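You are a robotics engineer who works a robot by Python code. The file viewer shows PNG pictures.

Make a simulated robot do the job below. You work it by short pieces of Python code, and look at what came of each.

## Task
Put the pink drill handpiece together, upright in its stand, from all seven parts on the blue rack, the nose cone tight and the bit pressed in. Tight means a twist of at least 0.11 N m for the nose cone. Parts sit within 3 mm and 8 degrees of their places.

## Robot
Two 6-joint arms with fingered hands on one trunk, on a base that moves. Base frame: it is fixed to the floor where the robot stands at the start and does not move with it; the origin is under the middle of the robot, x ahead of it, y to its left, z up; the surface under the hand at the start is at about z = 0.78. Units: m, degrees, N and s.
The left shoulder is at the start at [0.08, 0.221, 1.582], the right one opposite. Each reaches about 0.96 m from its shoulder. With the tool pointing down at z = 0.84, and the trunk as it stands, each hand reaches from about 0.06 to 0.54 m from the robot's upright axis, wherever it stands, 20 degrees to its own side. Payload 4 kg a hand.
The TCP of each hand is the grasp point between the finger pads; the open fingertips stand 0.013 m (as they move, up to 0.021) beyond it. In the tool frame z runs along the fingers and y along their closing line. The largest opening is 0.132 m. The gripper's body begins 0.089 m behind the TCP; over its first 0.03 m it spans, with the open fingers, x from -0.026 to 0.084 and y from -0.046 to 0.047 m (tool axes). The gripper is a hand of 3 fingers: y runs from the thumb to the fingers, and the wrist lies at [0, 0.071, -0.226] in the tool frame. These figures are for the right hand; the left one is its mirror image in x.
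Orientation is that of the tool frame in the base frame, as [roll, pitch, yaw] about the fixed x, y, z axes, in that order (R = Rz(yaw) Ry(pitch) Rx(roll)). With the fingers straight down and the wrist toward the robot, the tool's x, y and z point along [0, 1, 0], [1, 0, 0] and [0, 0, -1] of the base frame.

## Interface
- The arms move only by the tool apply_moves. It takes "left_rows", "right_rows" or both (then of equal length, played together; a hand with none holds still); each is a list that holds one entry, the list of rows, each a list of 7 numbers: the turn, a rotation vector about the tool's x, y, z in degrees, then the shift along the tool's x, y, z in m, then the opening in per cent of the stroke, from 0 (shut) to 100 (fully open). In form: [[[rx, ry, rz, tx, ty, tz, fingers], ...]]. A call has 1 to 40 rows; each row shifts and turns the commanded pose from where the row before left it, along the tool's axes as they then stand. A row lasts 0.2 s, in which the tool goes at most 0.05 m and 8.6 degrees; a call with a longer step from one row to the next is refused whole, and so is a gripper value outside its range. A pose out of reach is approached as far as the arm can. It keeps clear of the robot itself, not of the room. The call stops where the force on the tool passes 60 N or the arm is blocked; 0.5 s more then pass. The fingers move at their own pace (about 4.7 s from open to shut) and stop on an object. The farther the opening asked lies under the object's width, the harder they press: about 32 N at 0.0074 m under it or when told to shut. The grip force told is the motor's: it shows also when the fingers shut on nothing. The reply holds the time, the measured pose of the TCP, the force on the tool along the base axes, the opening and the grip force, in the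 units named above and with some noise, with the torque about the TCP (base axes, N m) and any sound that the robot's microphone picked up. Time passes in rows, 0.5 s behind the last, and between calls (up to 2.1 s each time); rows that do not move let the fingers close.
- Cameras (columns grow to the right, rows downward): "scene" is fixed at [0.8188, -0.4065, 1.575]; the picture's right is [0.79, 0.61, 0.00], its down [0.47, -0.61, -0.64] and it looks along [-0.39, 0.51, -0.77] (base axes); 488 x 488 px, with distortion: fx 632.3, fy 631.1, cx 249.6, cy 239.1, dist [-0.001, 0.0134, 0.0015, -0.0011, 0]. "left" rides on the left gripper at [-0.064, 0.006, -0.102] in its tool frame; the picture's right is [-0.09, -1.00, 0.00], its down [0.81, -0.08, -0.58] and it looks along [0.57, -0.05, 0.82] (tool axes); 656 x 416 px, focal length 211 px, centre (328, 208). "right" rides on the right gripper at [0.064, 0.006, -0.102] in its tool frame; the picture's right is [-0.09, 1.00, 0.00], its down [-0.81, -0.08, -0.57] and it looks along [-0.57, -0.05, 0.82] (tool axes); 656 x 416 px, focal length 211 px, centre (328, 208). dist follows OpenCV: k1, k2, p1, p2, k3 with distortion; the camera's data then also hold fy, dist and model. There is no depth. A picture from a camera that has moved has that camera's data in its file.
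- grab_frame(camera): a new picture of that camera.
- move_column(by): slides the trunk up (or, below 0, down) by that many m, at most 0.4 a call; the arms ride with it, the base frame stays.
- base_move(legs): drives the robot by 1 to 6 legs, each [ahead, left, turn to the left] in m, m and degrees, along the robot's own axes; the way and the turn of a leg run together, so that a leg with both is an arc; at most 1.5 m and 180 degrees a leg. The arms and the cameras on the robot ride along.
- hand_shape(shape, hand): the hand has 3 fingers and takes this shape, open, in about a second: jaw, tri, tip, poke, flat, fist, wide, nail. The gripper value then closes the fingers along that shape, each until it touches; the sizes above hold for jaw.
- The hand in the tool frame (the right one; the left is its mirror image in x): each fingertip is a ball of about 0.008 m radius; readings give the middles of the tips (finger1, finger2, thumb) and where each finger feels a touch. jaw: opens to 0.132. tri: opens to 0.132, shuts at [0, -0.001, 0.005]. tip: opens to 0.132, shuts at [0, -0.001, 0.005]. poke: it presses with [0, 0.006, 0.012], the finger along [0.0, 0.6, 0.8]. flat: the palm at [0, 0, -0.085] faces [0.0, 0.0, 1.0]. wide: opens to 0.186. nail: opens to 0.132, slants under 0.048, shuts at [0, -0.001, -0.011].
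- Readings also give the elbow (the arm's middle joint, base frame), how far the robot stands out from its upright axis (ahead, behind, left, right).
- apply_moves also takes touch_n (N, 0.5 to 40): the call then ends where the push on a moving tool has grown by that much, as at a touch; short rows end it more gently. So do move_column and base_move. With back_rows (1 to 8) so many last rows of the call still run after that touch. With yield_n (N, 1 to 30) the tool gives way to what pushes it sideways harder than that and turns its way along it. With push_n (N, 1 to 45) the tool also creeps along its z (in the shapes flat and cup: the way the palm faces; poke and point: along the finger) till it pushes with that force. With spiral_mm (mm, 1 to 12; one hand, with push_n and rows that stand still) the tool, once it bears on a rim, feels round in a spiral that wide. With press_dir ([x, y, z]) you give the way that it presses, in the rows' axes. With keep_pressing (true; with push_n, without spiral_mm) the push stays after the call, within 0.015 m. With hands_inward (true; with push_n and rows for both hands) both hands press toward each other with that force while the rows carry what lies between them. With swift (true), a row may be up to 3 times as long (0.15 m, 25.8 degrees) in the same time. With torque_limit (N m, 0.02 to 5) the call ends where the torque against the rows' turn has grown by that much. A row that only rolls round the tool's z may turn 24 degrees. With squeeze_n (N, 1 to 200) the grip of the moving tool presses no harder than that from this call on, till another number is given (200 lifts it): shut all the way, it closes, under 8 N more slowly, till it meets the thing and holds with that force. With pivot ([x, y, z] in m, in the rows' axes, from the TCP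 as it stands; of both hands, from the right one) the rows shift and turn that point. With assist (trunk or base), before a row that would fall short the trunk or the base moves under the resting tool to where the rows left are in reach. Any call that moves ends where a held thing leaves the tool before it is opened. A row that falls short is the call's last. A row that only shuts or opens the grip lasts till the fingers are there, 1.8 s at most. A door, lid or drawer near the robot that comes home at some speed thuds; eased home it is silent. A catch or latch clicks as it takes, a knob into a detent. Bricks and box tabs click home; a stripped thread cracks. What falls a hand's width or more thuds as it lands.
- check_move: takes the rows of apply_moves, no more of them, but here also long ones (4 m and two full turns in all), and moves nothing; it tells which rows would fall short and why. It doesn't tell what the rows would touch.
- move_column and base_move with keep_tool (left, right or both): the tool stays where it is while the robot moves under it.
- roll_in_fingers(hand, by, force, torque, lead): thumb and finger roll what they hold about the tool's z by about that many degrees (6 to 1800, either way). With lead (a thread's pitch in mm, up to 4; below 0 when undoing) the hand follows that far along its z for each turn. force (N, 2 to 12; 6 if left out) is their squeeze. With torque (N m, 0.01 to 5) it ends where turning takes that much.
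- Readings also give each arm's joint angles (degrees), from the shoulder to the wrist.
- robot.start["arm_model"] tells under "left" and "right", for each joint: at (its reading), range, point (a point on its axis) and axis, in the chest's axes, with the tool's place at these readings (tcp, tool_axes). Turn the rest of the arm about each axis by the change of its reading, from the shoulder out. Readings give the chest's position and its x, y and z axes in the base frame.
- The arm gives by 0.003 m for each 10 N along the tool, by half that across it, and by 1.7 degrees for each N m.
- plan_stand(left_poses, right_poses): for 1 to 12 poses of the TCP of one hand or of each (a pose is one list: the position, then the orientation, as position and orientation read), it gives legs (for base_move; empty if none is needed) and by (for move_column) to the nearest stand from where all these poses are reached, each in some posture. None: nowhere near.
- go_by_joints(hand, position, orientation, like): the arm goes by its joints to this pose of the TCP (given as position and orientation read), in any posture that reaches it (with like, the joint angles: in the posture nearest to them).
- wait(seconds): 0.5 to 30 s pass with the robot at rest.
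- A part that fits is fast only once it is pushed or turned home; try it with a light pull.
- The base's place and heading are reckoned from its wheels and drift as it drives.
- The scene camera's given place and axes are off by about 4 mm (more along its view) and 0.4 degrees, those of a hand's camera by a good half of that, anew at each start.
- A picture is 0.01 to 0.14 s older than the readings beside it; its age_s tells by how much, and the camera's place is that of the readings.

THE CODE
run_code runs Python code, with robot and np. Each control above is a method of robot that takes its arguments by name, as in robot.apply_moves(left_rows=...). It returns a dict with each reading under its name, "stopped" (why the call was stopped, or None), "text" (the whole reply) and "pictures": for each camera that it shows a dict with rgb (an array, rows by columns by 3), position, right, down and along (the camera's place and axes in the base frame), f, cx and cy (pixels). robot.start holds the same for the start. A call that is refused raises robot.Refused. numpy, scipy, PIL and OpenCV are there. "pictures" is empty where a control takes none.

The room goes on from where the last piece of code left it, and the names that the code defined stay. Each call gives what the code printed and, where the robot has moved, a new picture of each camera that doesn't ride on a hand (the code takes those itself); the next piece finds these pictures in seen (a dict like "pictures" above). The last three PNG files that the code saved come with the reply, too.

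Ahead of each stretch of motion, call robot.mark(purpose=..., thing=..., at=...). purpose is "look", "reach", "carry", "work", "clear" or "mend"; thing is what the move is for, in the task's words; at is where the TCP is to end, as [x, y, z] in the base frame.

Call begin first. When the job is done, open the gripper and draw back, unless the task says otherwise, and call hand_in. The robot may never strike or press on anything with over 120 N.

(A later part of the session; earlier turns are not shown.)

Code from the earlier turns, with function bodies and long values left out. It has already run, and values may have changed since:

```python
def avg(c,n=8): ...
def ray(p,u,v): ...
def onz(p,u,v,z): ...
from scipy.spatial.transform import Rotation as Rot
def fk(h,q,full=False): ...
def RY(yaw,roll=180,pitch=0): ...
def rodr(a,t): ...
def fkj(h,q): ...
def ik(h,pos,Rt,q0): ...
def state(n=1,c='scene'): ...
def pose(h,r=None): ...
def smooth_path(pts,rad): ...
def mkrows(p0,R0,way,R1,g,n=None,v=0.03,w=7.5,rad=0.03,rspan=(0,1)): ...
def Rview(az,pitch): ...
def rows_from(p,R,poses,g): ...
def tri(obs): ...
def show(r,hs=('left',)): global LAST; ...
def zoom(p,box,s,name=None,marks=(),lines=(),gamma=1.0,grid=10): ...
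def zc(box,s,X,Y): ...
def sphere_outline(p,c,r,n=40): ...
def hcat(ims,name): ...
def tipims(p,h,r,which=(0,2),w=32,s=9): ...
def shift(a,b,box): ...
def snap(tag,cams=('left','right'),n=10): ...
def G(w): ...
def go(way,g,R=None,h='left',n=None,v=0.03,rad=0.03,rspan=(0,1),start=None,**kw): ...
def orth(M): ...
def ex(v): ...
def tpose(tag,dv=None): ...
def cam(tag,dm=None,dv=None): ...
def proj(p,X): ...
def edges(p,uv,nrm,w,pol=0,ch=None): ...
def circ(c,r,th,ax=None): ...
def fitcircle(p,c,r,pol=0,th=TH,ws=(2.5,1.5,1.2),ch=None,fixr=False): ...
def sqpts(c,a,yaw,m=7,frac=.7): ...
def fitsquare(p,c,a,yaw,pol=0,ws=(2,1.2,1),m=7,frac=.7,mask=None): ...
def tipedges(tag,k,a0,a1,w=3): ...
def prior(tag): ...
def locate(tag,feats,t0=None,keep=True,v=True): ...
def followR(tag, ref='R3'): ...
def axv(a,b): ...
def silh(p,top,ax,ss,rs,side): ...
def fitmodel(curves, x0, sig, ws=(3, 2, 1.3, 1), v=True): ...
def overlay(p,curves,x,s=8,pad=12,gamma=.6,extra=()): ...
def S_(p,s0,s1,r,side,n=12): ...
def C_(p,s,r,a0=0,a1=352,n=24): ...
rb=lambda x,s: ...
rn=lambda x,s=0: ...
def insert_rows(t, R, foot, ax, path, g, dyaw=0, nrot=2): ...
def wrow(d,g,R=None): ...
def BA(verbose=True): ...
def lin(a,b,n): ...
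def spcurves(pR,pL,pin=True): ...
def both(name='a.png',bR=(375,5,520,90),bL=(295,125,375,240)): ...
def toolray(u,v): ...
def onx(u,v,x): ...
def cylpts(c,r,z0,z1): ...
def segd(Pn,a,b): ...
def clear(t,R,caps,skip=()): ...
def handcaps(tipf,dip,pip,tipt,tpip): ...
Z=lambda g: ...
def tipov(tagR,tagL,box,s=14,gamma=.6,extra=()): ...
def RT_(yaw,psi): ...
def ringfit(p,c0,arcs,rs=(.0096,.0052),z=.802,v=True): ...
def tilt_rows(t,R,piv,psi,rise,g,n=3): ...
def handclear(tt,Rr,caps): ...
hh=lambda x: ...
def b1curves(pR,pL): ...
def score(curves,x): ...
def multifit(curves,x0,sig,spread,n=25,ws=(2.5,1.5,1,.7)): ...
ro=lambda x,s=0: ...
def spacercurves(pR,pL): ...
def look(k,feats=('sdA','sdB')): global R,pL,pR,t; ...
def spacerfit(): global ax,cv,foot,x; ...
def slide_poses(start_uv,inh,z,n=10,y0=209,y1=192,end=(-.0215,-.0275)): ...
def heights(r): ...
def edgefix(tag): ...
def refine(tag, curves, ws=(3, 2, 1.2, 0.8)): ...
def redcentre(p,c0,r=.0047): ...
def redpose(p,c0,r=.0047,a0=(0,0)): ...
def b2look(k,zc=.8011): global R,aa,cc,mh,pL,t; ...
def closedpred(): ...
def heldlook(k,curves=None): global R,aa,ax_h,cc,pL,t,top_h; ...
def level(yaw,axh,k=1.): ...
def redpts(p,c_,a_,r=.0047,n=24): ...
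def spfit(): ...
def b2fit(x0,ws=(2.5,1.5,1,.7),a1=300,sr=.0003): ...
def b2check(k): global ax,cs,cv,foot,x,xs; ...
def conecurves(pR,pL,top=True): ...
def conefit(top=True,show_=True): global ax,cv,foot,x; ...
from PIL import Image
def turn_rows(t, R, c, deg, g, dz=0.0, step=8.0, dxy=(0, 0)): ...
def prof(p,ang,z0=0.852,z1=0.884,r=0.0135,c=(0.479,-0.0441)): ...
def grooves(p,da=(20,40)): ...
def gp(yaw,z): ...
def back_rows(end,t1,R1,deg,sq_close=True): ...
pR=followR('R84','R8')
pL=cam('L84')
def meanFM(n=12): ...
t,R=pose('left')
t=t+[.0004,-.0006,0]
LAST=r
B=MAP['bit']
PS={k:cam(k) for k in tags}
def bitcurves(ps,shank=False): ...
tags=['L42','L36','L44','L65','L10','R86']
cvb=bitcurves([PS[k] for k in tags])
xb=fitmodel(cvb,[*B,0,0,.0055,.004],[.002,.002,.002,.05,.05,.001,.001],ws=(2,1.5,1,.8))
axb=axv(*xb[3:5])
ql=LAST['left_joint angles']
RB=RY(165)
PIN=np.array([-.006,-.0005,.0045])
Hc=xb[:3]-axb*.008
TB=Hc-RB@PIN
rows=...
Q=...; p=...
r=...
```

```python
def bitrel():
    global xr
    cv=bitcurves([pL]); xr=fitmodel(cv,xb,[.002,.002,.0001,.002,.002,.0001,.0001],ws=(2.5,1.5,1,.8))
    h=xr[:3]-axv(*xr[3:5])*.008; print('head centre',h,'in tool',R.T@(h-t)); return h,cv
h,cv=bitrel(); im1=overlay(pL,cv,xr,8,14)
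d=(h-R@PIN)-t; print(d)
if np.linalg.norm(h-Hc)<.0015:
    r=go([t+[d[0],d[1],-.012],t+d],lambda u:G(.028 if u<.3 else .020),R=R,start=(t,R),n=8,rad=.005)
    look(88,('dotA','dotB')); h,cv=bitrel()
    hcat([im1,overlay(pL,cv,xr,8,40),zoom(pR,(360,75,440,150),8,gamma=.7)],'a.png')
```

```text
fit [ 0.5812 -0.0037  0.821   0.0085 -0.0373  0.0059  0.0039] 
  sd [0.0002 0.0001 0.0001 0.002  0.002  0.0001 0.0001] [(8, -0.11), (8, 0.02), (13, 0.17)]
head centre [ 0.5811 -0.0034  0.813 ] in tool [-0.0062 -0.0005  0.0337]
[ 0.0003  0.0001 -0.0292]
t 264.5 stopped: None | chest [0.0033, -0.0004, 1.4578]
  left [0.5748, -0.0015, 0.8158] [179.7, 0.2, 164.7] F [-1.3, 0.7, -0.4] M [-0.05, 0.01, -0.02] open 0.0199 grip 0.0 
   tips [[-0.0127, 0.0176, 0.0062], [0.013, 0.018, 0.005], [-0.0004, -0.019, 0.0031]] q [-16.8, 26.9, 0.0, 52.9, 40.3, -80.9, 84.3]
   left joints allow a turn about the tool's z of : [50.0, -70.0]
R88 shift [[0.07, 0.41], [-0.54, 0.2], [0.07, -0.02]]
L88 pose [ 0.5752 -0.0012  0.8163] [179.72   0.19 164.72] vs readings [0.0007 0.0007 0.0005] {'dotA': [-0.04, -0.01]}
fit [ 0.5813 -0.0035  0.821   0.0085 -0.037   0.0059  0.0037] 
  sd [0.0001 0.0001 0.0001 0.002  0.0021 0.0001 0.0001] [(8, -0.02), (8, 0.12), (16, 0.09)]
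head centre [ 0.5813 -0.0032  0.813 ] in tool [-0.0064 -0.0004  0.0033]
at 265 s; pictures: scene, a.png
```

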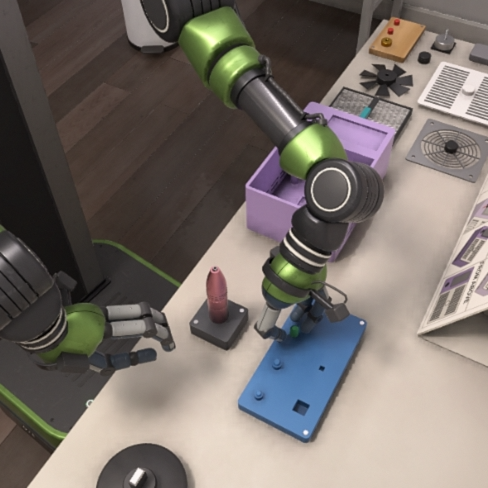

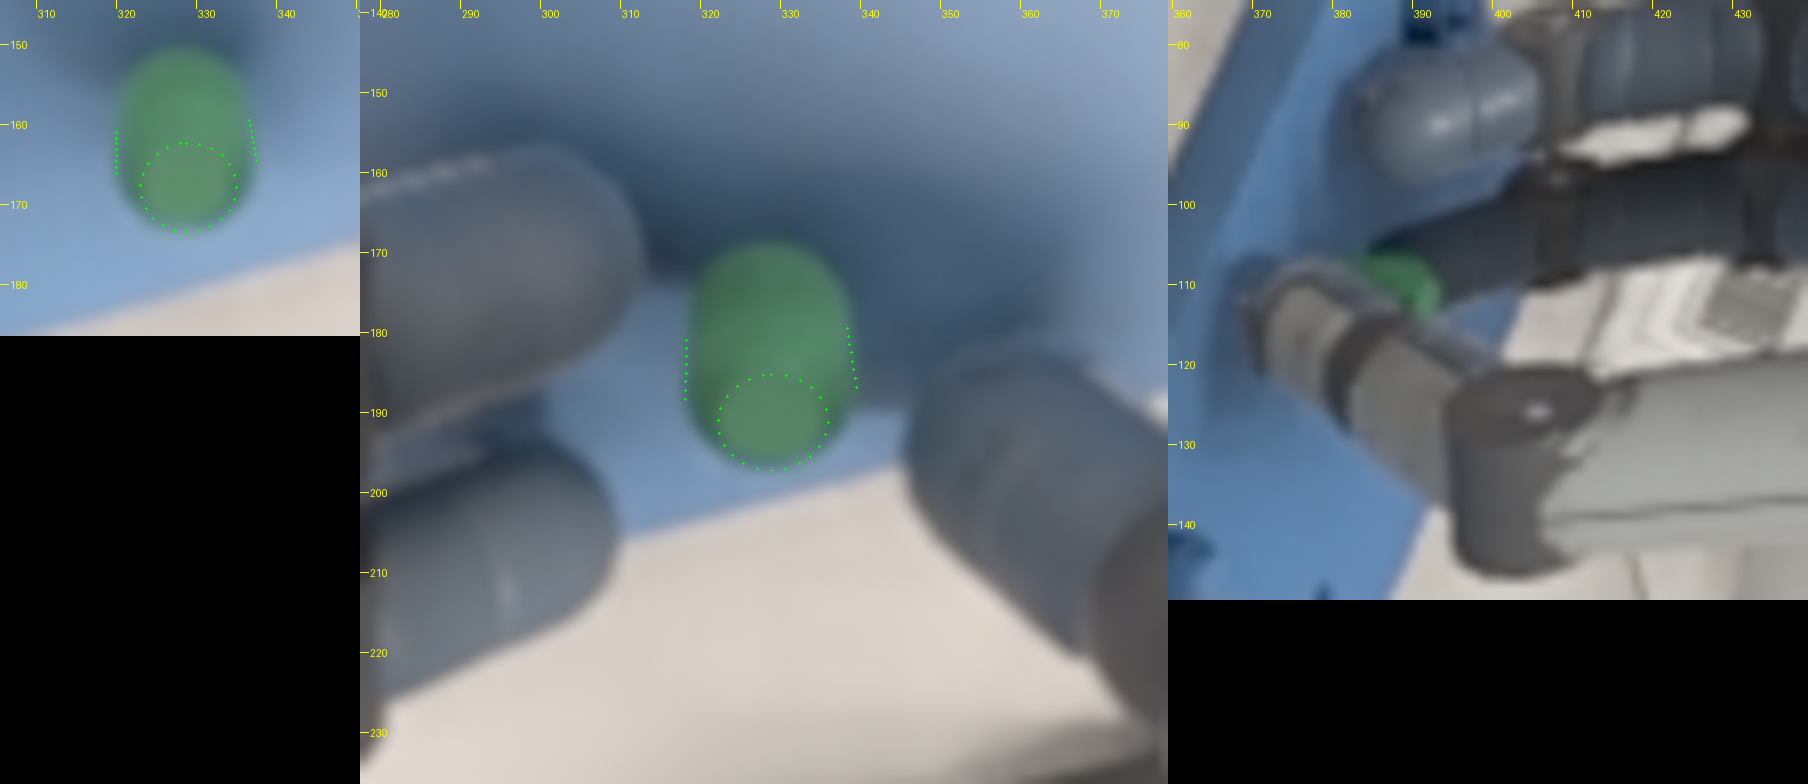

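```python
rows=[wrow([.0001,.0002,.0008],G(.017),R),wrow([0,0,.0007],G(.014),R),Z(0),Z(0)]
r=show(robot.apply_moves(left_rows=[rows],squeeze_n=5))
look(89,('dotA','dotB')); h,cv=bitrel()
hcat([overlay(pL,cv,xr,8,40),zoom(pR,(360,75,440,150),8,gamma=.7)],'a.png')
```

```text
t 266.6 stopped: None | chest [0.0034, -0.0003, 1.4578]
  left [0.5762, -0.0012, 0.8174] [179.6, 0.2, 164.8] F [1.3, 0.6, -0.3] M [0.01, 0.0, 0.03] open 0.0026 grip 5.1 
   tips [[-0.0119, 0.0115, 0.0063], [0.0118, 0.0046, 0.0046], [0.0006, -0.0108, 0.0037]] q [-16.8, 26.8, 0.0, 53.3, 40.3, -81.2, 84.6]
   left_mean force : [0.39, 0.13, 0.27]
   left_touch : [[-0.0089, 0.006, 0.0055], None, [-0.0028, -0.0043, 0.0034]]
   right_mean force : [-0.01, 0.05, 0.13]
   left joints allow a turn about the tool's z of : [50.0, -70.0]
R89 shift [[0.01, 0.4], [-0.55, 0.18], [0.04, -0.0]]
L89 pose [ 0.5752 -0.0016  0.8186] [179.7    0.21 164.79] vs readings [-0.0003  0.0001  0.    ] {'dotA': [-0.0, 0.02]}
fit [ 0.5813 -0.0038  0.821   0.0085 -0.037   0.0056  0.0047] 
  sd [0.0001 0.0001 0.0001 0.002  0.0021 0.0001 0.0001] [(5, 0.22), (7, -0.05), (16, 0.07)]
head centre [ 0.5812 -0.0035  0.813 ] in tool [-0.0064 -0.0003  0.0057]
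at 267 s; pictures: scene, a.png
```

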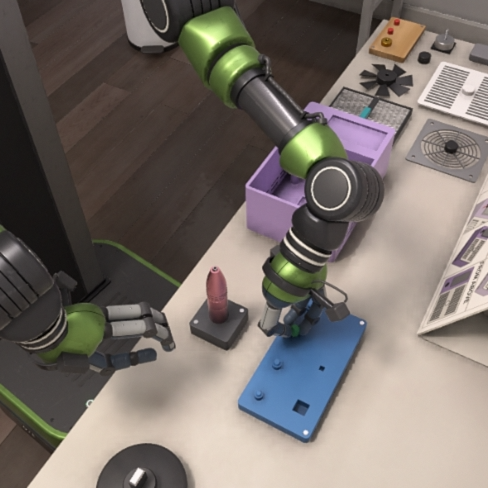

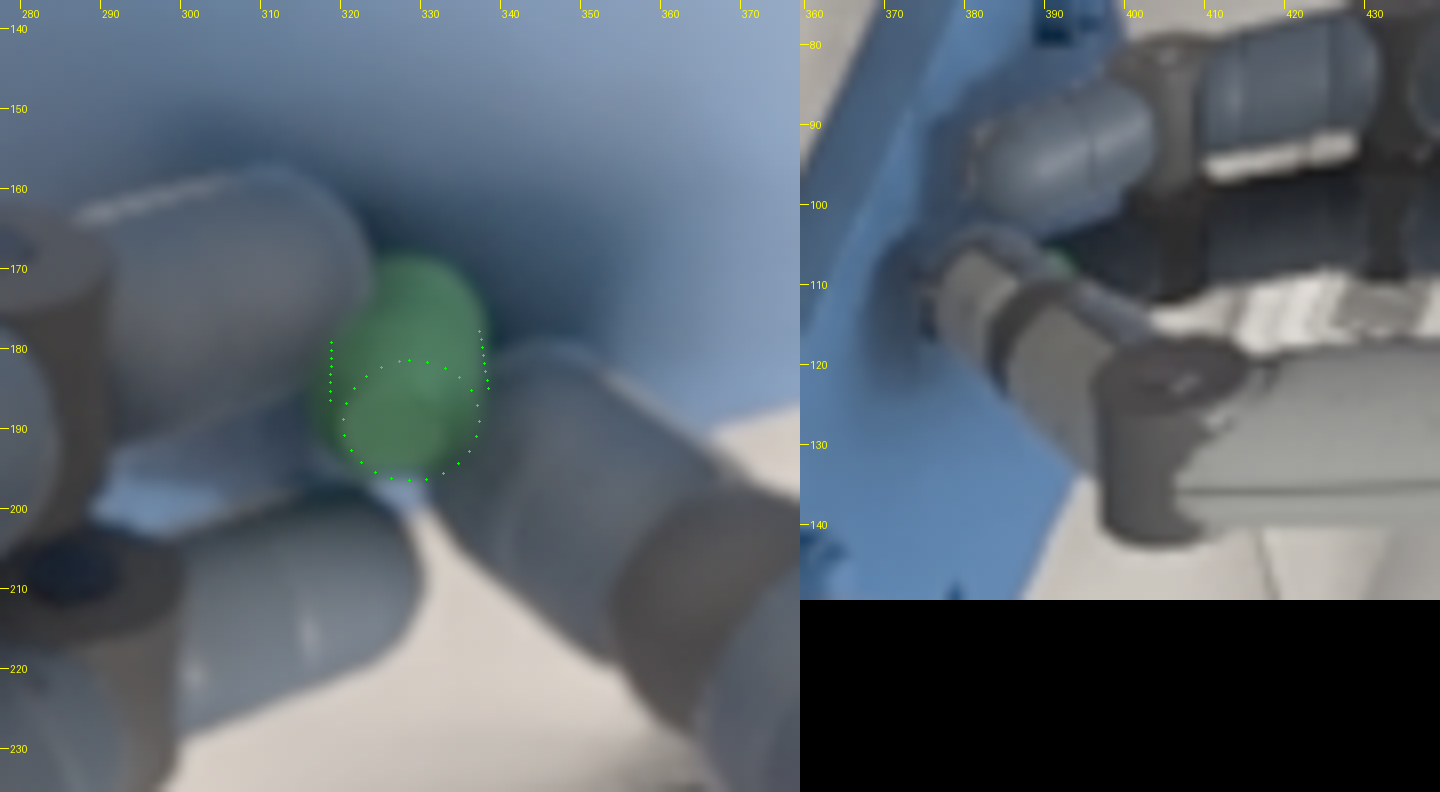

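```python
robot.mark(purpose='carry',thing='bit',at=[0.473,-0.042,0.96])
rows=[wrow([0,0,dz],0,R) for dz in (.001,.002,.003,.004,.005,.006,.007,.007,.005)]
r=show(robot.apply_moves(left_rows=[rows],touch_n=5))
look(90,('dotA','dotB'))
hcat([zoom(pL,(285,130,375,225),8,gamma=.6),zoom(pR,(365,70,455,150),9,gamma=.7)],'a.png')
```

```text
t 269.1 stopped: None | chest [0.0033, -0.0004, 1.4578]
  left [0.5759, -0.0017, 0.8574] [179.6, 0.2, 164.8] F [-0.5, 0.1, 0.4] M [0.01, -0.03, 0.0] open 0.0022 grip 5.2 
   tips [[-0.0121, 0.0103, 0.006], [0.0118, 0.0046, 0.0046], [0.0006, -0.0108, 0.0037]] q [-16.8, 25.1, 0.0, 62.8, 39.8, -87.1, 89.6]
   left_touch : [[-0.009, 0.0063, 0.0059], None, [-0.0029, -0.0043, 0.0041]]
   left joints allow a turn about the tool's z of : [270.0, -70.0]
R90 shift [[0.09, 0.51], [-0.62, 0.22], [0.04, 0.04]]
L90 pose [ 0.576  -0.0019  0.8576] [179.7    0.25 164.79] vs readings [-0.0001  0.0001  0.0001] {'dotA': [-0.01, 0.01]}
at 269 s; pictures: scene, a.png
```

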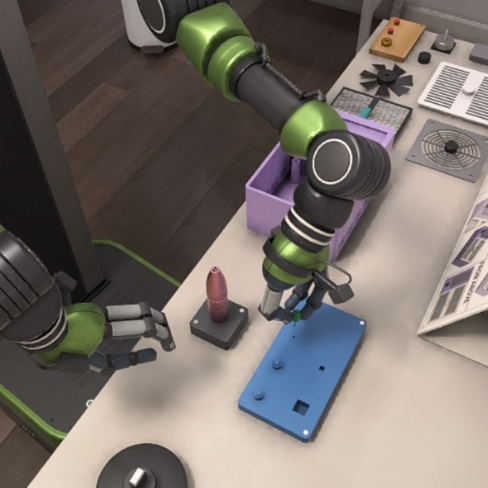

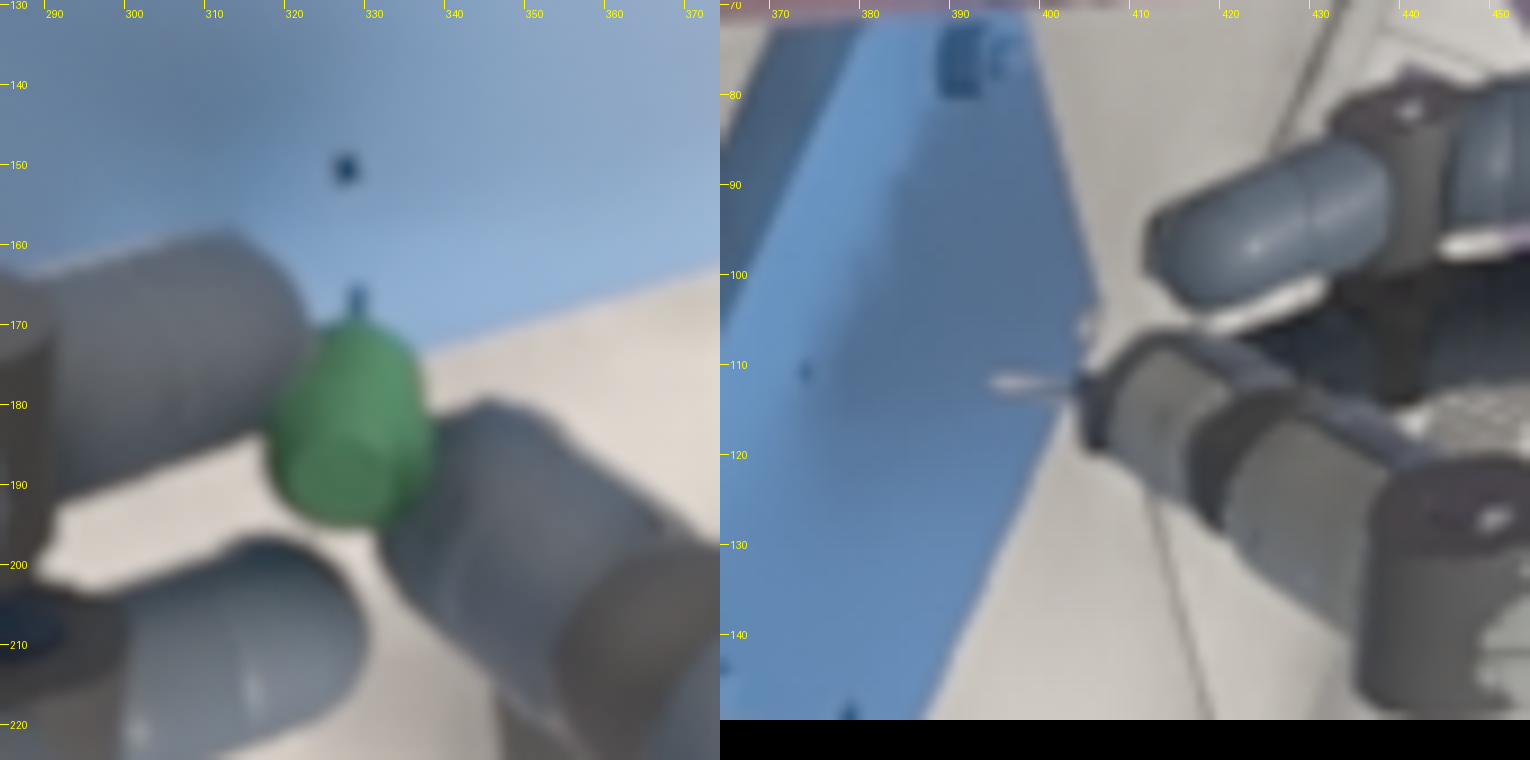

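```python
tip=tri([(pL,329.2,165.8),(pR,394.6,111.9)]) if False else None
def ray(p,u,v):
    d=p['along']+p['right']*(u-p['cx'])/p['f']+p['down']*(v-p['cy'])/p['f']; return p['position'],d/np.linalg.norm(d)
def tri2(obs):
    A=np.zeros((3,3)); b=np.zeros(3)
    for p,u,v in obs:
        o,d=ray(p,u,v); M=np.eye(3)-np.outer(d,d); A+=M; b+=M@o
    X=np.linalg.solve(A,b); return X,[(proj(p,X)-[u,v]).round(2) for p,u,v in obs]
tip,res=tri2([(pL,329.2,166.3),(pR,394.6,111.9)]); print(tip,res,'tool',R.T@(tip-t))
hc=t+R@[-.006,.001,.0052]; a=hc-tip; print(np.linalg.norm(a),np.degrees(a/a[2]))
```

```text
[ 0.5803 -0.004   0.825 ] [array([ 0.01, -0.02]), array([ 0.01, -0.01])] tool [-0.0045 -0.0011  0.0326]
0.027541613214661115 [ 3.7663  3.1505 57.2958]
at 269 s; pictures: none, as the robot has not moved
```

```python
# head profile from the earlier views
cvp=[]
for k in ('L42','L44','L36','L88','L65'):
    p=cam(k); az=np.degrees(np.arctan2(*(p['position']-xb[:3])[[1,0]]))
    cvp+=[C_(p,lambda x:x[7],lambda x:x[8],az-70,az+70,12),C_(p,0,lambda x:x[6]),S_(p,.0035,.011,lambda x,s:x[5]+(x[8]-x[5])*(s-.003)/(x[7]-.003),1,8),S_(p,.0035,.011,lambda x,s:x[5]+(x[8]-x[5])*(s-.003)/(x[7]-.003),-1,8)]
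xp=fitmodel(cvp,[*xb,.014,.0057],[.002,.002,.002,.05,.05,.001,.001,.002,.001],ws=(2,1.5,1,.8))
hcat([overlay(cvp[4*i][0],cvp,xp,7,8) for i in range(5)],'a.png')
```

```text
fit [ 0.5817 -0.0037  0.8211  0.0043 -0.0281  0.0059  0.0036  0.0147  0.0058] 
  sd [0.0001 0.0001 0.0001 0.0103 0.008  0.0001 0.0001 0.0002 0.0001] [(12, 0.06), (17, -0.01), (8, -0.31), (8, -0.12), (6, 0.2), (16, 0.11), (7, 0.65), (8, 0.59), (12, -0.12), (21, -0.11), (8, 0.02), (8, -0.08), (11, 0.44), (14, 0.23), (8, -0.4), (8, -0.1), (12, -0.32), (21, -0.08), (8, 0.24), (8, -0.22)]
at 269 s; pictures: a.png
```

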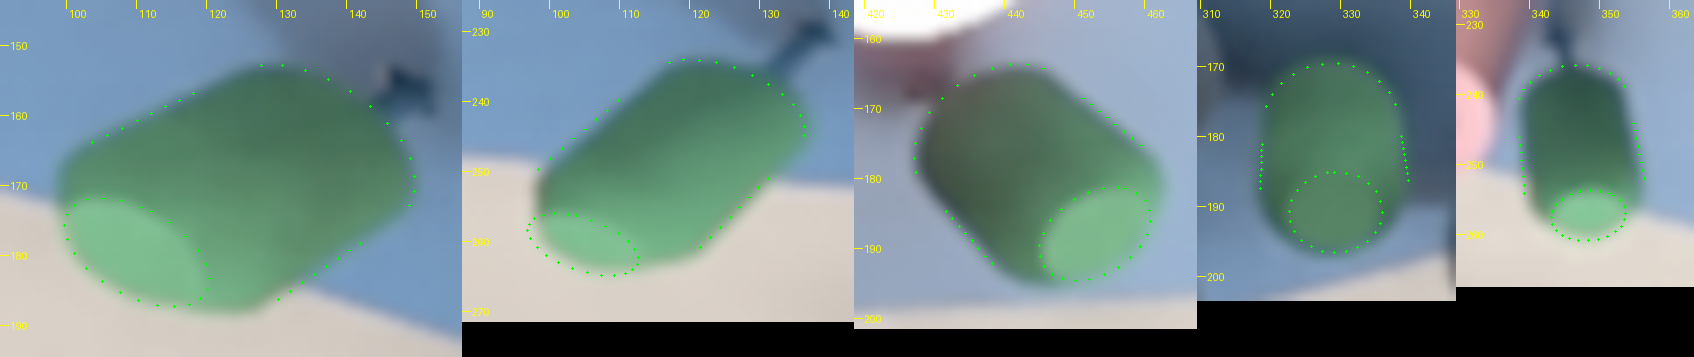

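```python
def headcurves(p):
    az=np.degrees(np.arctan2(*(p['position']-t)[[1,0]]))
    return [C_(p,0,.0036),C_(p,.0147,.0058,az-80,az+25,12),C_(p,.0028,.0058,az+95,az+200,10)]
def headfit(p,z_top_tool=-.0024,a0=(.06,.055)):
    cv=headcurves(p); top0=t+R@[-.0064,.0012,z_top_tool]
    xh=fitmodel(cv,[*top0,*a0],[.002,.002,.0003,.06,.06],ws=(2,1.3,1,.8)); return xh,cv
xh,cvh=headfit(pL); a=xh[:3]-tip; print('top tool',R.T@(xh[:3]-t),'len',np.linalg.norm(a),'tilt by tip',np.degrees(a/a[2])[:2],'by head',np.degrees(xh[3:5]))
line=tip+np.outer(np.linspace(0,.5,6),a)
hcat([overlay(pL,cvh,xh,14,10,extra=[line[:2]]),zoom(pR,(388,102,414,122),20,gamma=.7,lines=[proj(pR,line)])],'a.png')
```

```text
fit [ 0.5819 -0.003   0.86    0.0255  0.0394] 
  sd [0.0002 0.0001 0.0003 0.0154 0.0148] [(20, 0.12), (12, -0.06), (10, -0.33)]
top tool [-0.006   0.0004 -0.0023] len 0.035033324023557376 tilt by tip [2.6437 1.4854] by head [1.4623 2.2553]
at 269 s; pictures: a.png
```

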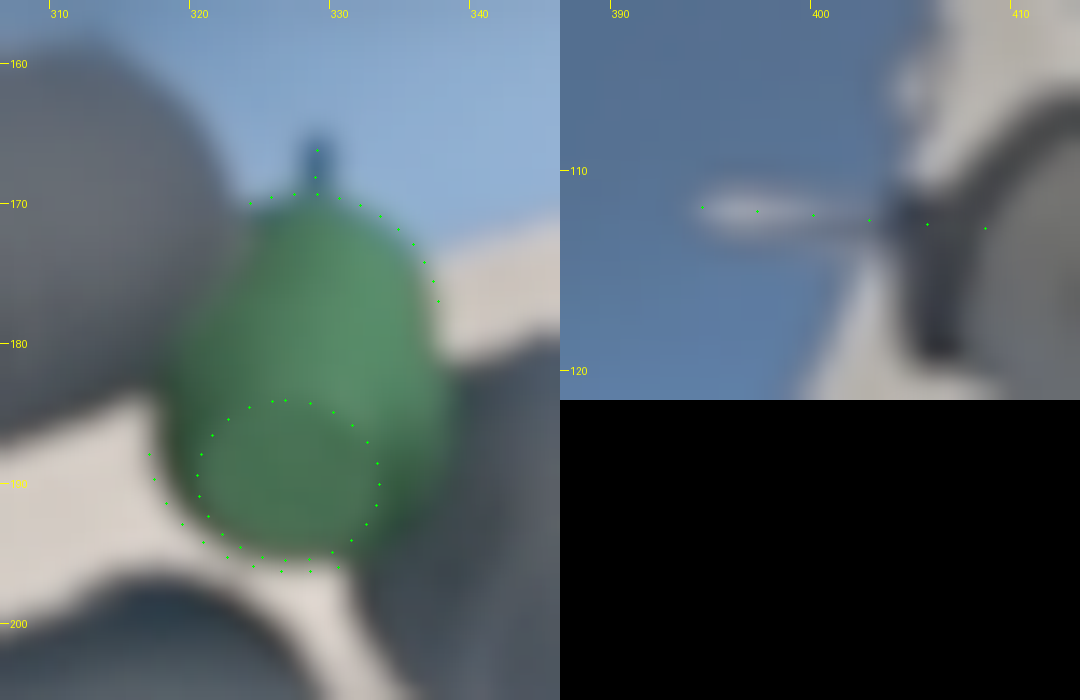

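```python
tip_h=np.array([-.0046,-.0011,.0326]); axB=axv(np.radians(2.3),np.radians(1.6)); axB_h=R.T@axB
w=np.cross(axB,[0,0,1.]); R1=ex(w)@R
S0=np.array([.479,-.044,.9202]); T1=S0+[0,0,.006]-R1@tip_h; print(T1,Rot.from_matrix(R1).as_euler('xyz',degrees=True))
robot.mark(purpose='carry',thing='bit',at=[float(v) for v in T1])
rows=mkrows(t,R,[[t[0]-.015,t[1]-.006,T1[2]+.018],T1+[0,0,.018],T1],R1,0,n=20,rad=.035,rspan=(0,.8))
print(robot.check_move(left_rows=[rows])['text'])
BG=pR
r=show(robot.apply_moves(left_rows=[rows]))
look(91)
tp=t+R@tip_h; print('tip pred',tp)
hcat([zoom(pL,(305,135,350,205),12,gamma=.7,marks=[proj(pL,tp),proj(pL,S0)]),zoom(pR,(475,5,565,60),12,gamma=.7,marks=[proj(pR,tp),proj(pR,S0)])],'a.png')
```

```text
[ 0.4734 -0.0428  0.9586] [177.5538   2.0459 164.7516]
every row is in reach
left fingertips at the last pose, as now bent (base frame): [[0.487, -0.034, 0.953], [0.463, -0.034, 0.954], [0.47, -0.051, 0.954]]
t 273.4 stopped: None | chest [0.0018, -0.0014, 1.459]
  left [0.4729, -0.0423, 0.9579] [177.7, 1.9, 164.8] F [0.2, 0.3, 0.1] M [0.0, -0.05, 0.03] open 0.0023 grip 4.6 
   tips [[-0.0121, 0.0103, 0.006], [0.0118, 0.0046, 0.0046], [0.0006, -0.0108, 0.0037]] q [-26.7, 11.9, 0.0, 99.2, 36.9, -98.4, 110.5]
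   left_touch : [[-0.0089, 0.0059, 0.0046], None, [-0.0033, -0.0042, 0.0041]]
   left joints allow a turn about the tool's z of : [30.0, -60.0]
R91 shift [[0.06, 0.25], [-0.56, 0.13], [0.02, 0.01]]
L91 pose [ 0.4733 -0.0423  0.9589] [177.7    1.88 164.75] vs readings [ 0.0003  0.0007 -0.    ] {'sdA': [-0.06, -0.01], 'sdB': [-0.05, -0.01]}
tip pred [ 0.4788 -0.0436  0.9264]
at 273 s; pictures: scene, a.png
```

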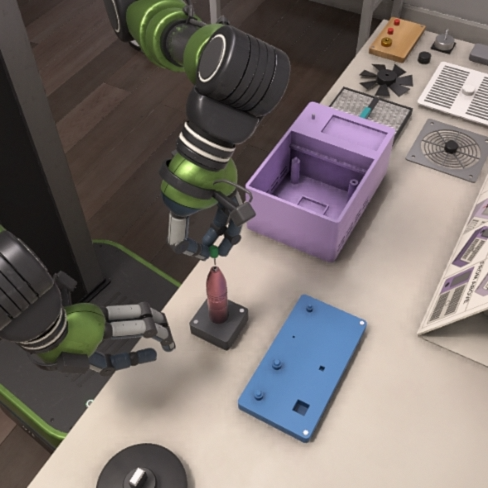

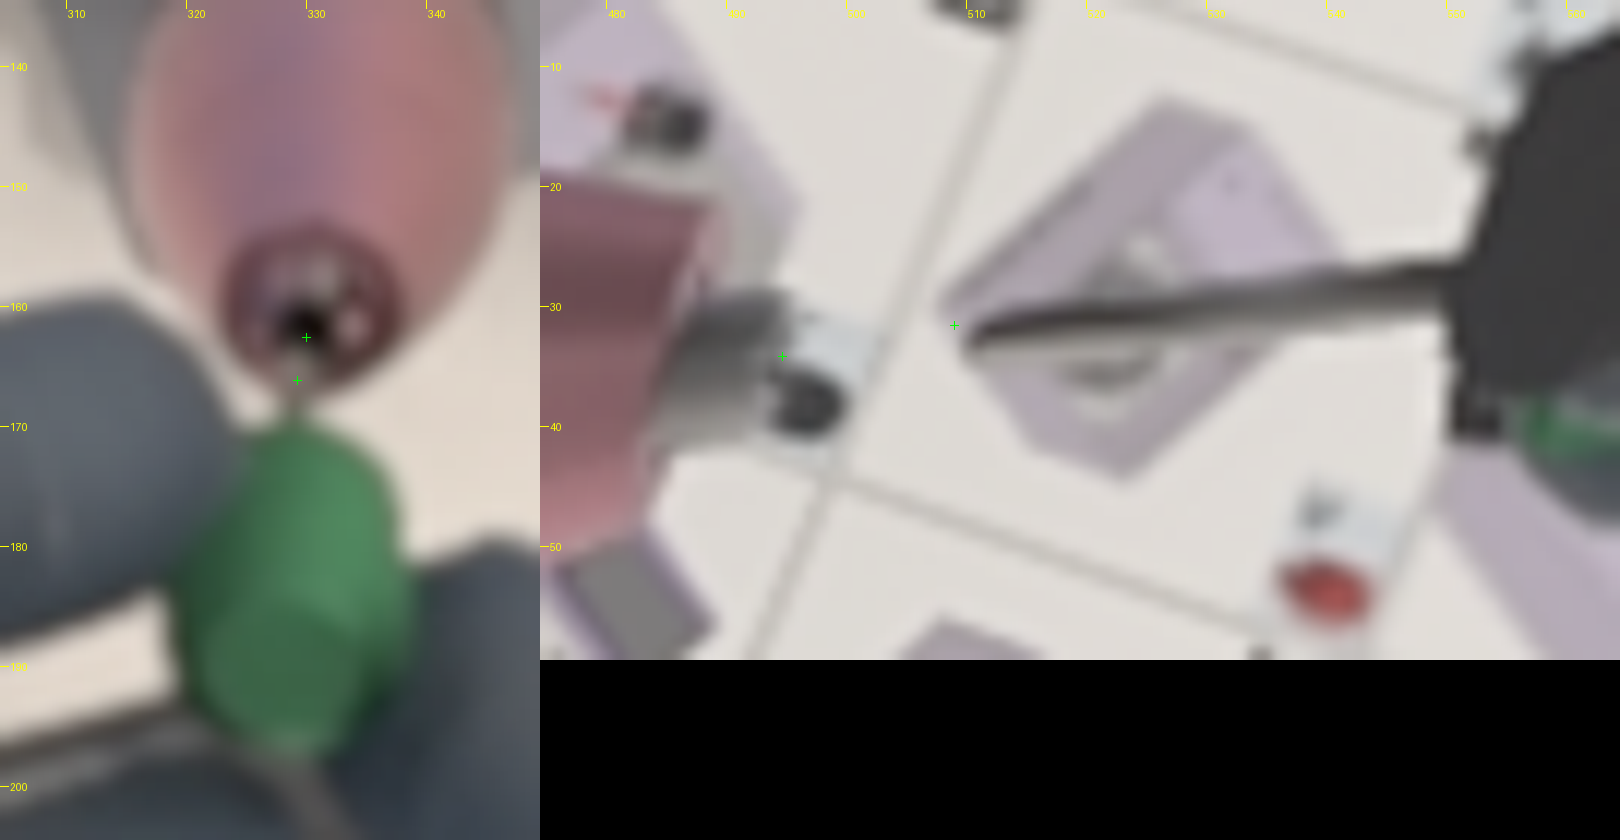

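```python
def holecurves(pR,pL,hole=True):
    rc=lambda x,s:.0062+.29*(s-.0052)
    c=[S_(pR,.0008,.004,.003,1,6),S_(pR,.0008,.004,.003,-1,6),S_(pR,.006,.016,rc,1,10),S_(pR,.006,.016,rc,-1,10),C_(pL,.0052,.0062,-120,100,20)]
    if hole: c+=[C_(pL,0,.0015,-110,80,10)]
    return c
def shankcurves(pR,pL,s1=.0345):
    return [S_(pR,.020,s1,lambda x,s:x[5]+0*s,1,20),S_(pR,.020,s1,lambda x,s:x[5]+0*s,-1,20)]+headcurves(pL)
cvS=holecurves(pR,pL); xs=fitmodel(cvS,[*S0,0,0],[.001,.001,.0002,.005,.005],ws=(1.5,1,.8))
top0=t+R@[-.006,.0004,-.0023]
cvB=shankcurves(pR,pL); xk=multifit(cvB,[*top0,-.01,0.01,.00118],[.001,.001,.0004,.03,.03,.0001],np.array([.0003,.0003,0,.01,.01,0]),n=10,ws=(1.5,1,.7))
ak=axv(*xk[3:5]); tk=xk[:3]-.0348*ak; print('tip',tk,proj(pL,tk),proj(pR,tk),'tilt',np.degrees(xk[3:5]))
print(tri2([(pL,329.2,166.3),(pR,510.5,33.6)]))
ls=lambda p:[proj(p,f(xs)) for q,f in cvS if q is p]+[proj(p,f(xk)) for q,f in cvB if q is p]
hcat([zoom(pL,(310,145,350,205),14,gamma=.7,lines=ls(pL),marks=[proj(pL,tk)]),zoom(pR,(465,5,565,60),11,gamma=.7,lines=ls(pR))],'a.png')
```

```text
fit [ 0.4789 -0.0445  0.9208  0.0099 -0.0018] 
  sd [0.0001 0.0001 0.0003 0.0119 0.0063] [(5, -0.21), (3, -0.59), (9, 0.09), (10, 0.14), (8, -0.18), (4, -0.08)]
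3.138 [ 0.4791 -0.044   0.9618 -0.0189 -0.0014  0.0011]
3.105 [ 0.4791 -0.044   0.9619 -0.0166  0.0011  0.0011]
3.085 [ 0.4791 -0.044   0.9619 -0.0188 -0.0027  0.0011]
3.08 [ 0.4791 -0.044   0.9619 -0.0165 -0.0018  0.0011]
tip [ 0.4797 -0.0439  0.927 ] [329.4826 165.2307] [509.7228  33.6844] tilt [-1.0828 -0.0782]
(array([ 0.4795, -0.0438,  0.9274]), [array([ 0.18, -0.42]), array([ 0.48, -0.73])])
at 273 s; pictures: a.png
```

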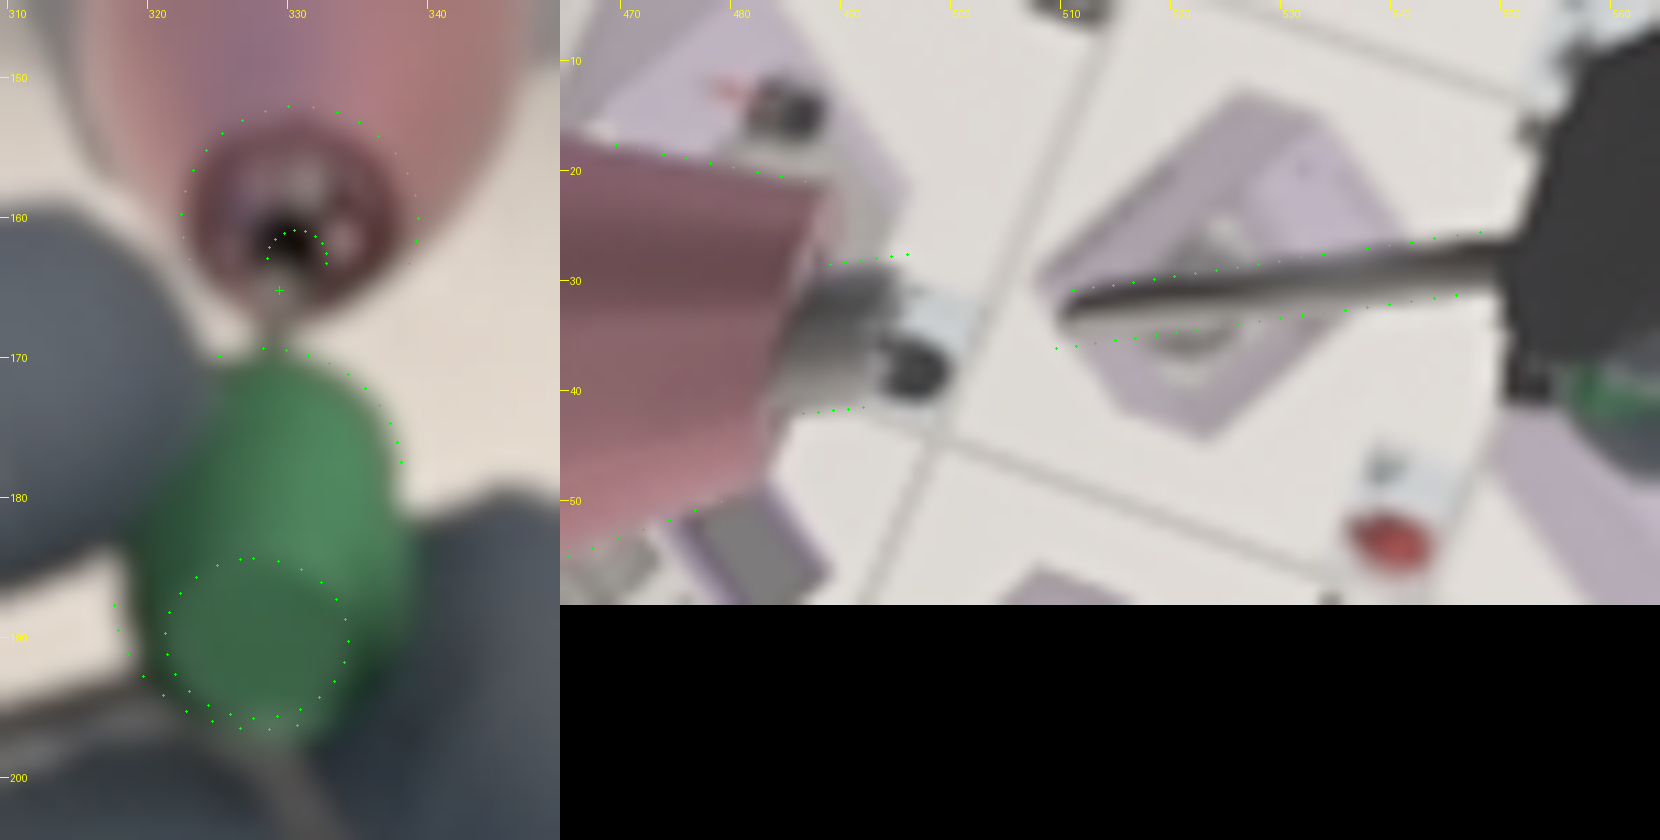

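```python
def holecurves(pR,pL):
    rc=lambda x,s:.0062+.29*(s-.0052)
    return [S_(pR,.0008,.004,.003,1,6),S_(pR,.0008,.004,.003,-1,6),S_(pR,.006,.016,rc,1,10),S_(pR,.006,.016,rc,-1,10),C_(pL,.0046,lambda x:x[5],-120,100,20)]
def measure(a0=(0,0)):
    global xs,xk,ak,tk,cvS,cvB
    cvS=holecurves(pR,pL); xs=fitmodel(cvS,[*S0,0,0,.0054],[.001,.001,.0001,.002,.002,.0005],ws=(1.5,1,.8))
    cvB=shankcurves(pR,pL); xk=multifit(cvB,[*(t+R@[-.006,.0004,-.0025]),*a0,.00115],[.001,.001,.0004,.03,.03,.0001],np.array([.0003,.0003,0,.01,.01,0]),n=8,ws=(1.5,1,.7))
    ak=axv(*xk[3:5]); tk=xk[:3]-.0346*ak; print('tip',tk,'L',proj(pL,tk),'R',proj(pR,tk),'tilt',np.degrees(xk[3:5]),'\n tip-hole mm',((tk-xs[:3])*1e3).round(2))
    ls=lambda p:[proj(p,f(xs)) for q,f in cvS if q is p]+[proj(p,f(xk)) for q,f in cvB if q is p]
    hcat([zoom(pL,(310,145,350,205),14,gamma=.7,lines=ls(pL),marks=[proj(pL,tk)]),zoom(pR,(465,5,565,60),11,gamma=.7,lines=ls(pR))],'a.png')
measure((-.015,0))
S1=xs[:3].copy(); S1[2]=.9202
if np.linalg.norm((S1-S0)[:2])<.0006:
    rows,end=insert_rows(t,R,tk,ak,[S1+[0,0,h] for h in (.0058,.004,.0026,.002)],0); print(np.round(rows,4))
    r=show(robot.apply_moves(left_rows=[rows])); look(92); measure()
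```

```text
fit [ 0.4789 -0.0441  0.9204  0.0005 -0.0003  0.0057] 
  sd [0.0001 0.0001 0.0003 0.0022 0.0021 0.0001] [(5, -0.43), (0, None), (8, -0.2), (10, 0.19), (19, 0.02)]
3.08 [ 0.4791 -0.0441  0.962  -0.0166 -0.002   0.0011]
3.08 [ 0.4791 -0.0441  0.9619 -0.0204 -0.0054  0.0011]
3.08 [ 0.4791 -0.0441  0.9619 -0.0202 -0.0055  0.0011]
2.985 [ 0.479  -0.044   0.9616 -0.0039 -0.0049  0.0007]
tip [ 0.4797 -0.044   0.9274] L [329.5493 165.5393] R [510.7206  33.5022] tilt [-0.9505 -0.1173] 
 tip-hole mm [0.77 0.13 6.96]
[[ 0.1815  0.4429  0.0118  0.0005 -0.0003  0.0013  0.    ]
 [ 0.1815  0.4429  0.0118 -0.0002  0.      0.0018  0.    ]
 [ 0.      0.      0.      0.     -0.      0.0014  0.    ]
 [ 0.      0.      0.      0.     -0.      0.0006  0.    ]]
t 274.4 stopped: None | chest [0.0018, -0.0014, 1.459]
  left [0.4725, -0.0423, 0.9534] [178.5, 1.3, 164.7] F [0.0, 0.2, -0.2] M [0.02, 0.03, 0.03] open 0.0023 grip 4.9 
   tips [[-0.0121, 0.0103, 0.006], [0.0118, 0.0046, 0.0046], [0.0006, -0.0108, 0.0037]] q [-26.3, 12.0, 0.0, 98.2, 37.7, -98.1, 110.2]
   left_touch : [[-0.0092, 0.0061, 0.0049], None, [-0.0037, -0.0041, 0.004]]
   left joints allow a turn about the tool's z of : [30.0, -60.0]
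R92 shift [[0.11, 0.46], [-0.59, 0.2], [0.03, 0.04]]
L92 pose [ 0.4729 -0.0421  0.9538] [178.48   1.29 164.79] vs readings [0.0001 0.0005 0.0002] {'sdA': [-0.12, -0.03], 'sdB': [0.05, 0.04]}
fit [ 0.4791 -0.0439  0.9203  0.0005 -0.0003  0.0057] 
  sd [0.0001 0.0001 0.0002 0.0022 0.0021 0.0001] [(5, -0.43), (0, None), (8, -0.16), (10, 0.23), (19, 0.0)]
3.005 [ 0.4787 -0.0437  0.9567 -0.011   0.002   0.0009]
2.984 [ 0.4788 -0.0437  0.9568 -0.0082  0.0051  0.0009]
2.939 [ 0.4788 -0.0437  0.9569 -0.0046  0.008   0.0009]
2.304 [ 0.4786 -0.0437  0.9564  0.0192  0.0006  0.0011]
tip [ 0.4791 -0.0438  0.9221] L [329.0967 165.0831] R [499.143   33.7686] tilt [-0.6306  0.1161] 
 tip-hole mm [-0.03  0.09  1.81]
at 274 s; pictures: scene, a.png
```

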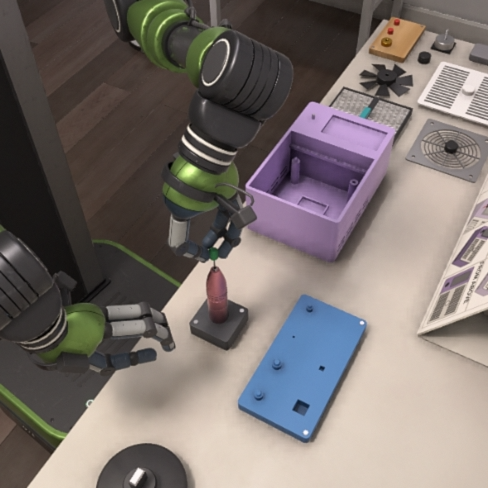

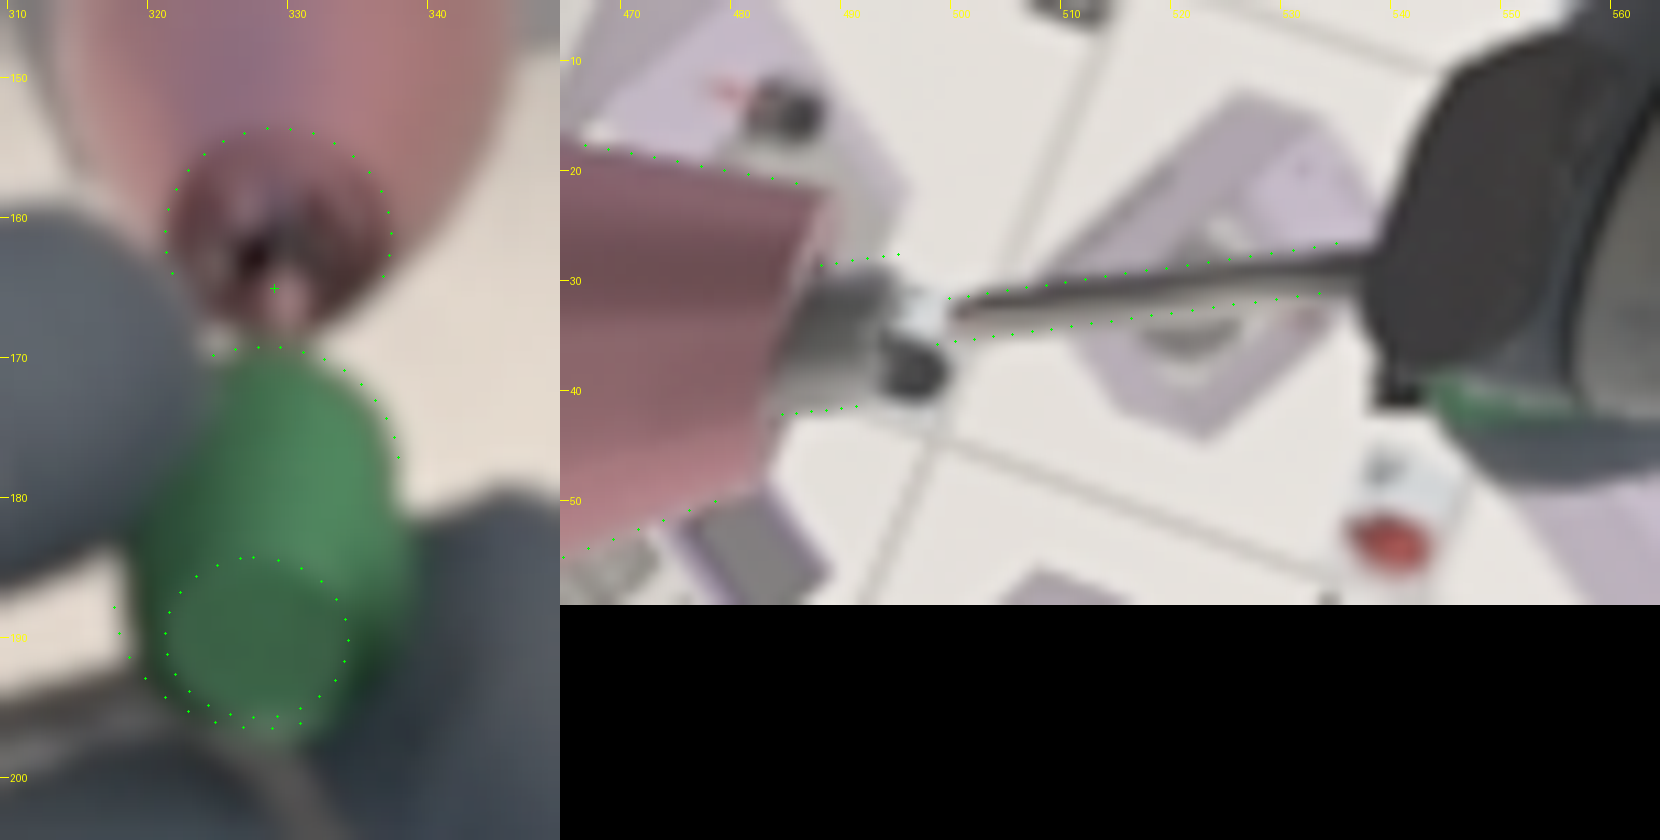

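```python
robot.mark(purpose='carry',thing='bit',at=[0.473,-0.042,0.945])
rows=[wrow([0.0001,.00015,-.0006],0,R)]+[wrow([0,0,-.0007],0,R)]*9
r=show(robot.apply_moves(left_rows=[rows],touch_n=2))
look(93)
def view2(): hcat([zoom(pL,(305,140,355,210),12,gamma=.7),zoom(pR,(465,5,565,70),11,gamma=.7,lines=[proj(pR,S0+np.outer(np.arange(0,.03,.005),[0,0,1]))])],'a.png')
view2()
```

```text
t 277.1 stopped: stopped in row 10 (left hand): the force on the tool changed by as much as was asked; the commanded pose now lies on the row's line, as far along as the tool got | chest [0.0018, -0.0014, 1.459]
  left [0.4731, -0.0417, 0.9474] [178.5, 1.3, 164.7] F [-0.1, 0.2, 0.6] M [0.01, 0.01, 0.01] open 0.0024 grip 4.9 
   tips [[-0.0121, 0.0103, 0.006], [0.0118, 0.0046, 0.0046], [0.0006, -0.0108, 0.0037]] q [-26.2, 11.7, 0.0, 97.6, 37.7, -97.4, 109.6]
   left_touch : [[-0.0092, 0.0062, 0.005], None, [-0.003, -0.0052, 0.0042]]
   left joints allow a turn about the tool's z of : [30.0, -60.0]
   stopped in row 10 (left hand) : the force on the tool changed by as much as was asked; the commanded pose now lies on the row's line, as far along as the tool got
R93 shift [[0.12, 0.26], [-0.5, 0.1], [0.02, 0.02]]
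L93 pose [ 0.4732 -0.0415  0.9485] [178.44   1.25 164.76] vs readings [ 0.0004  0.001  -0.0001] {'sdA': [-0.07, 0.07], 'sdB': [-0.05, -0.11]}
at 277 s; pictures: scene, a.png
```

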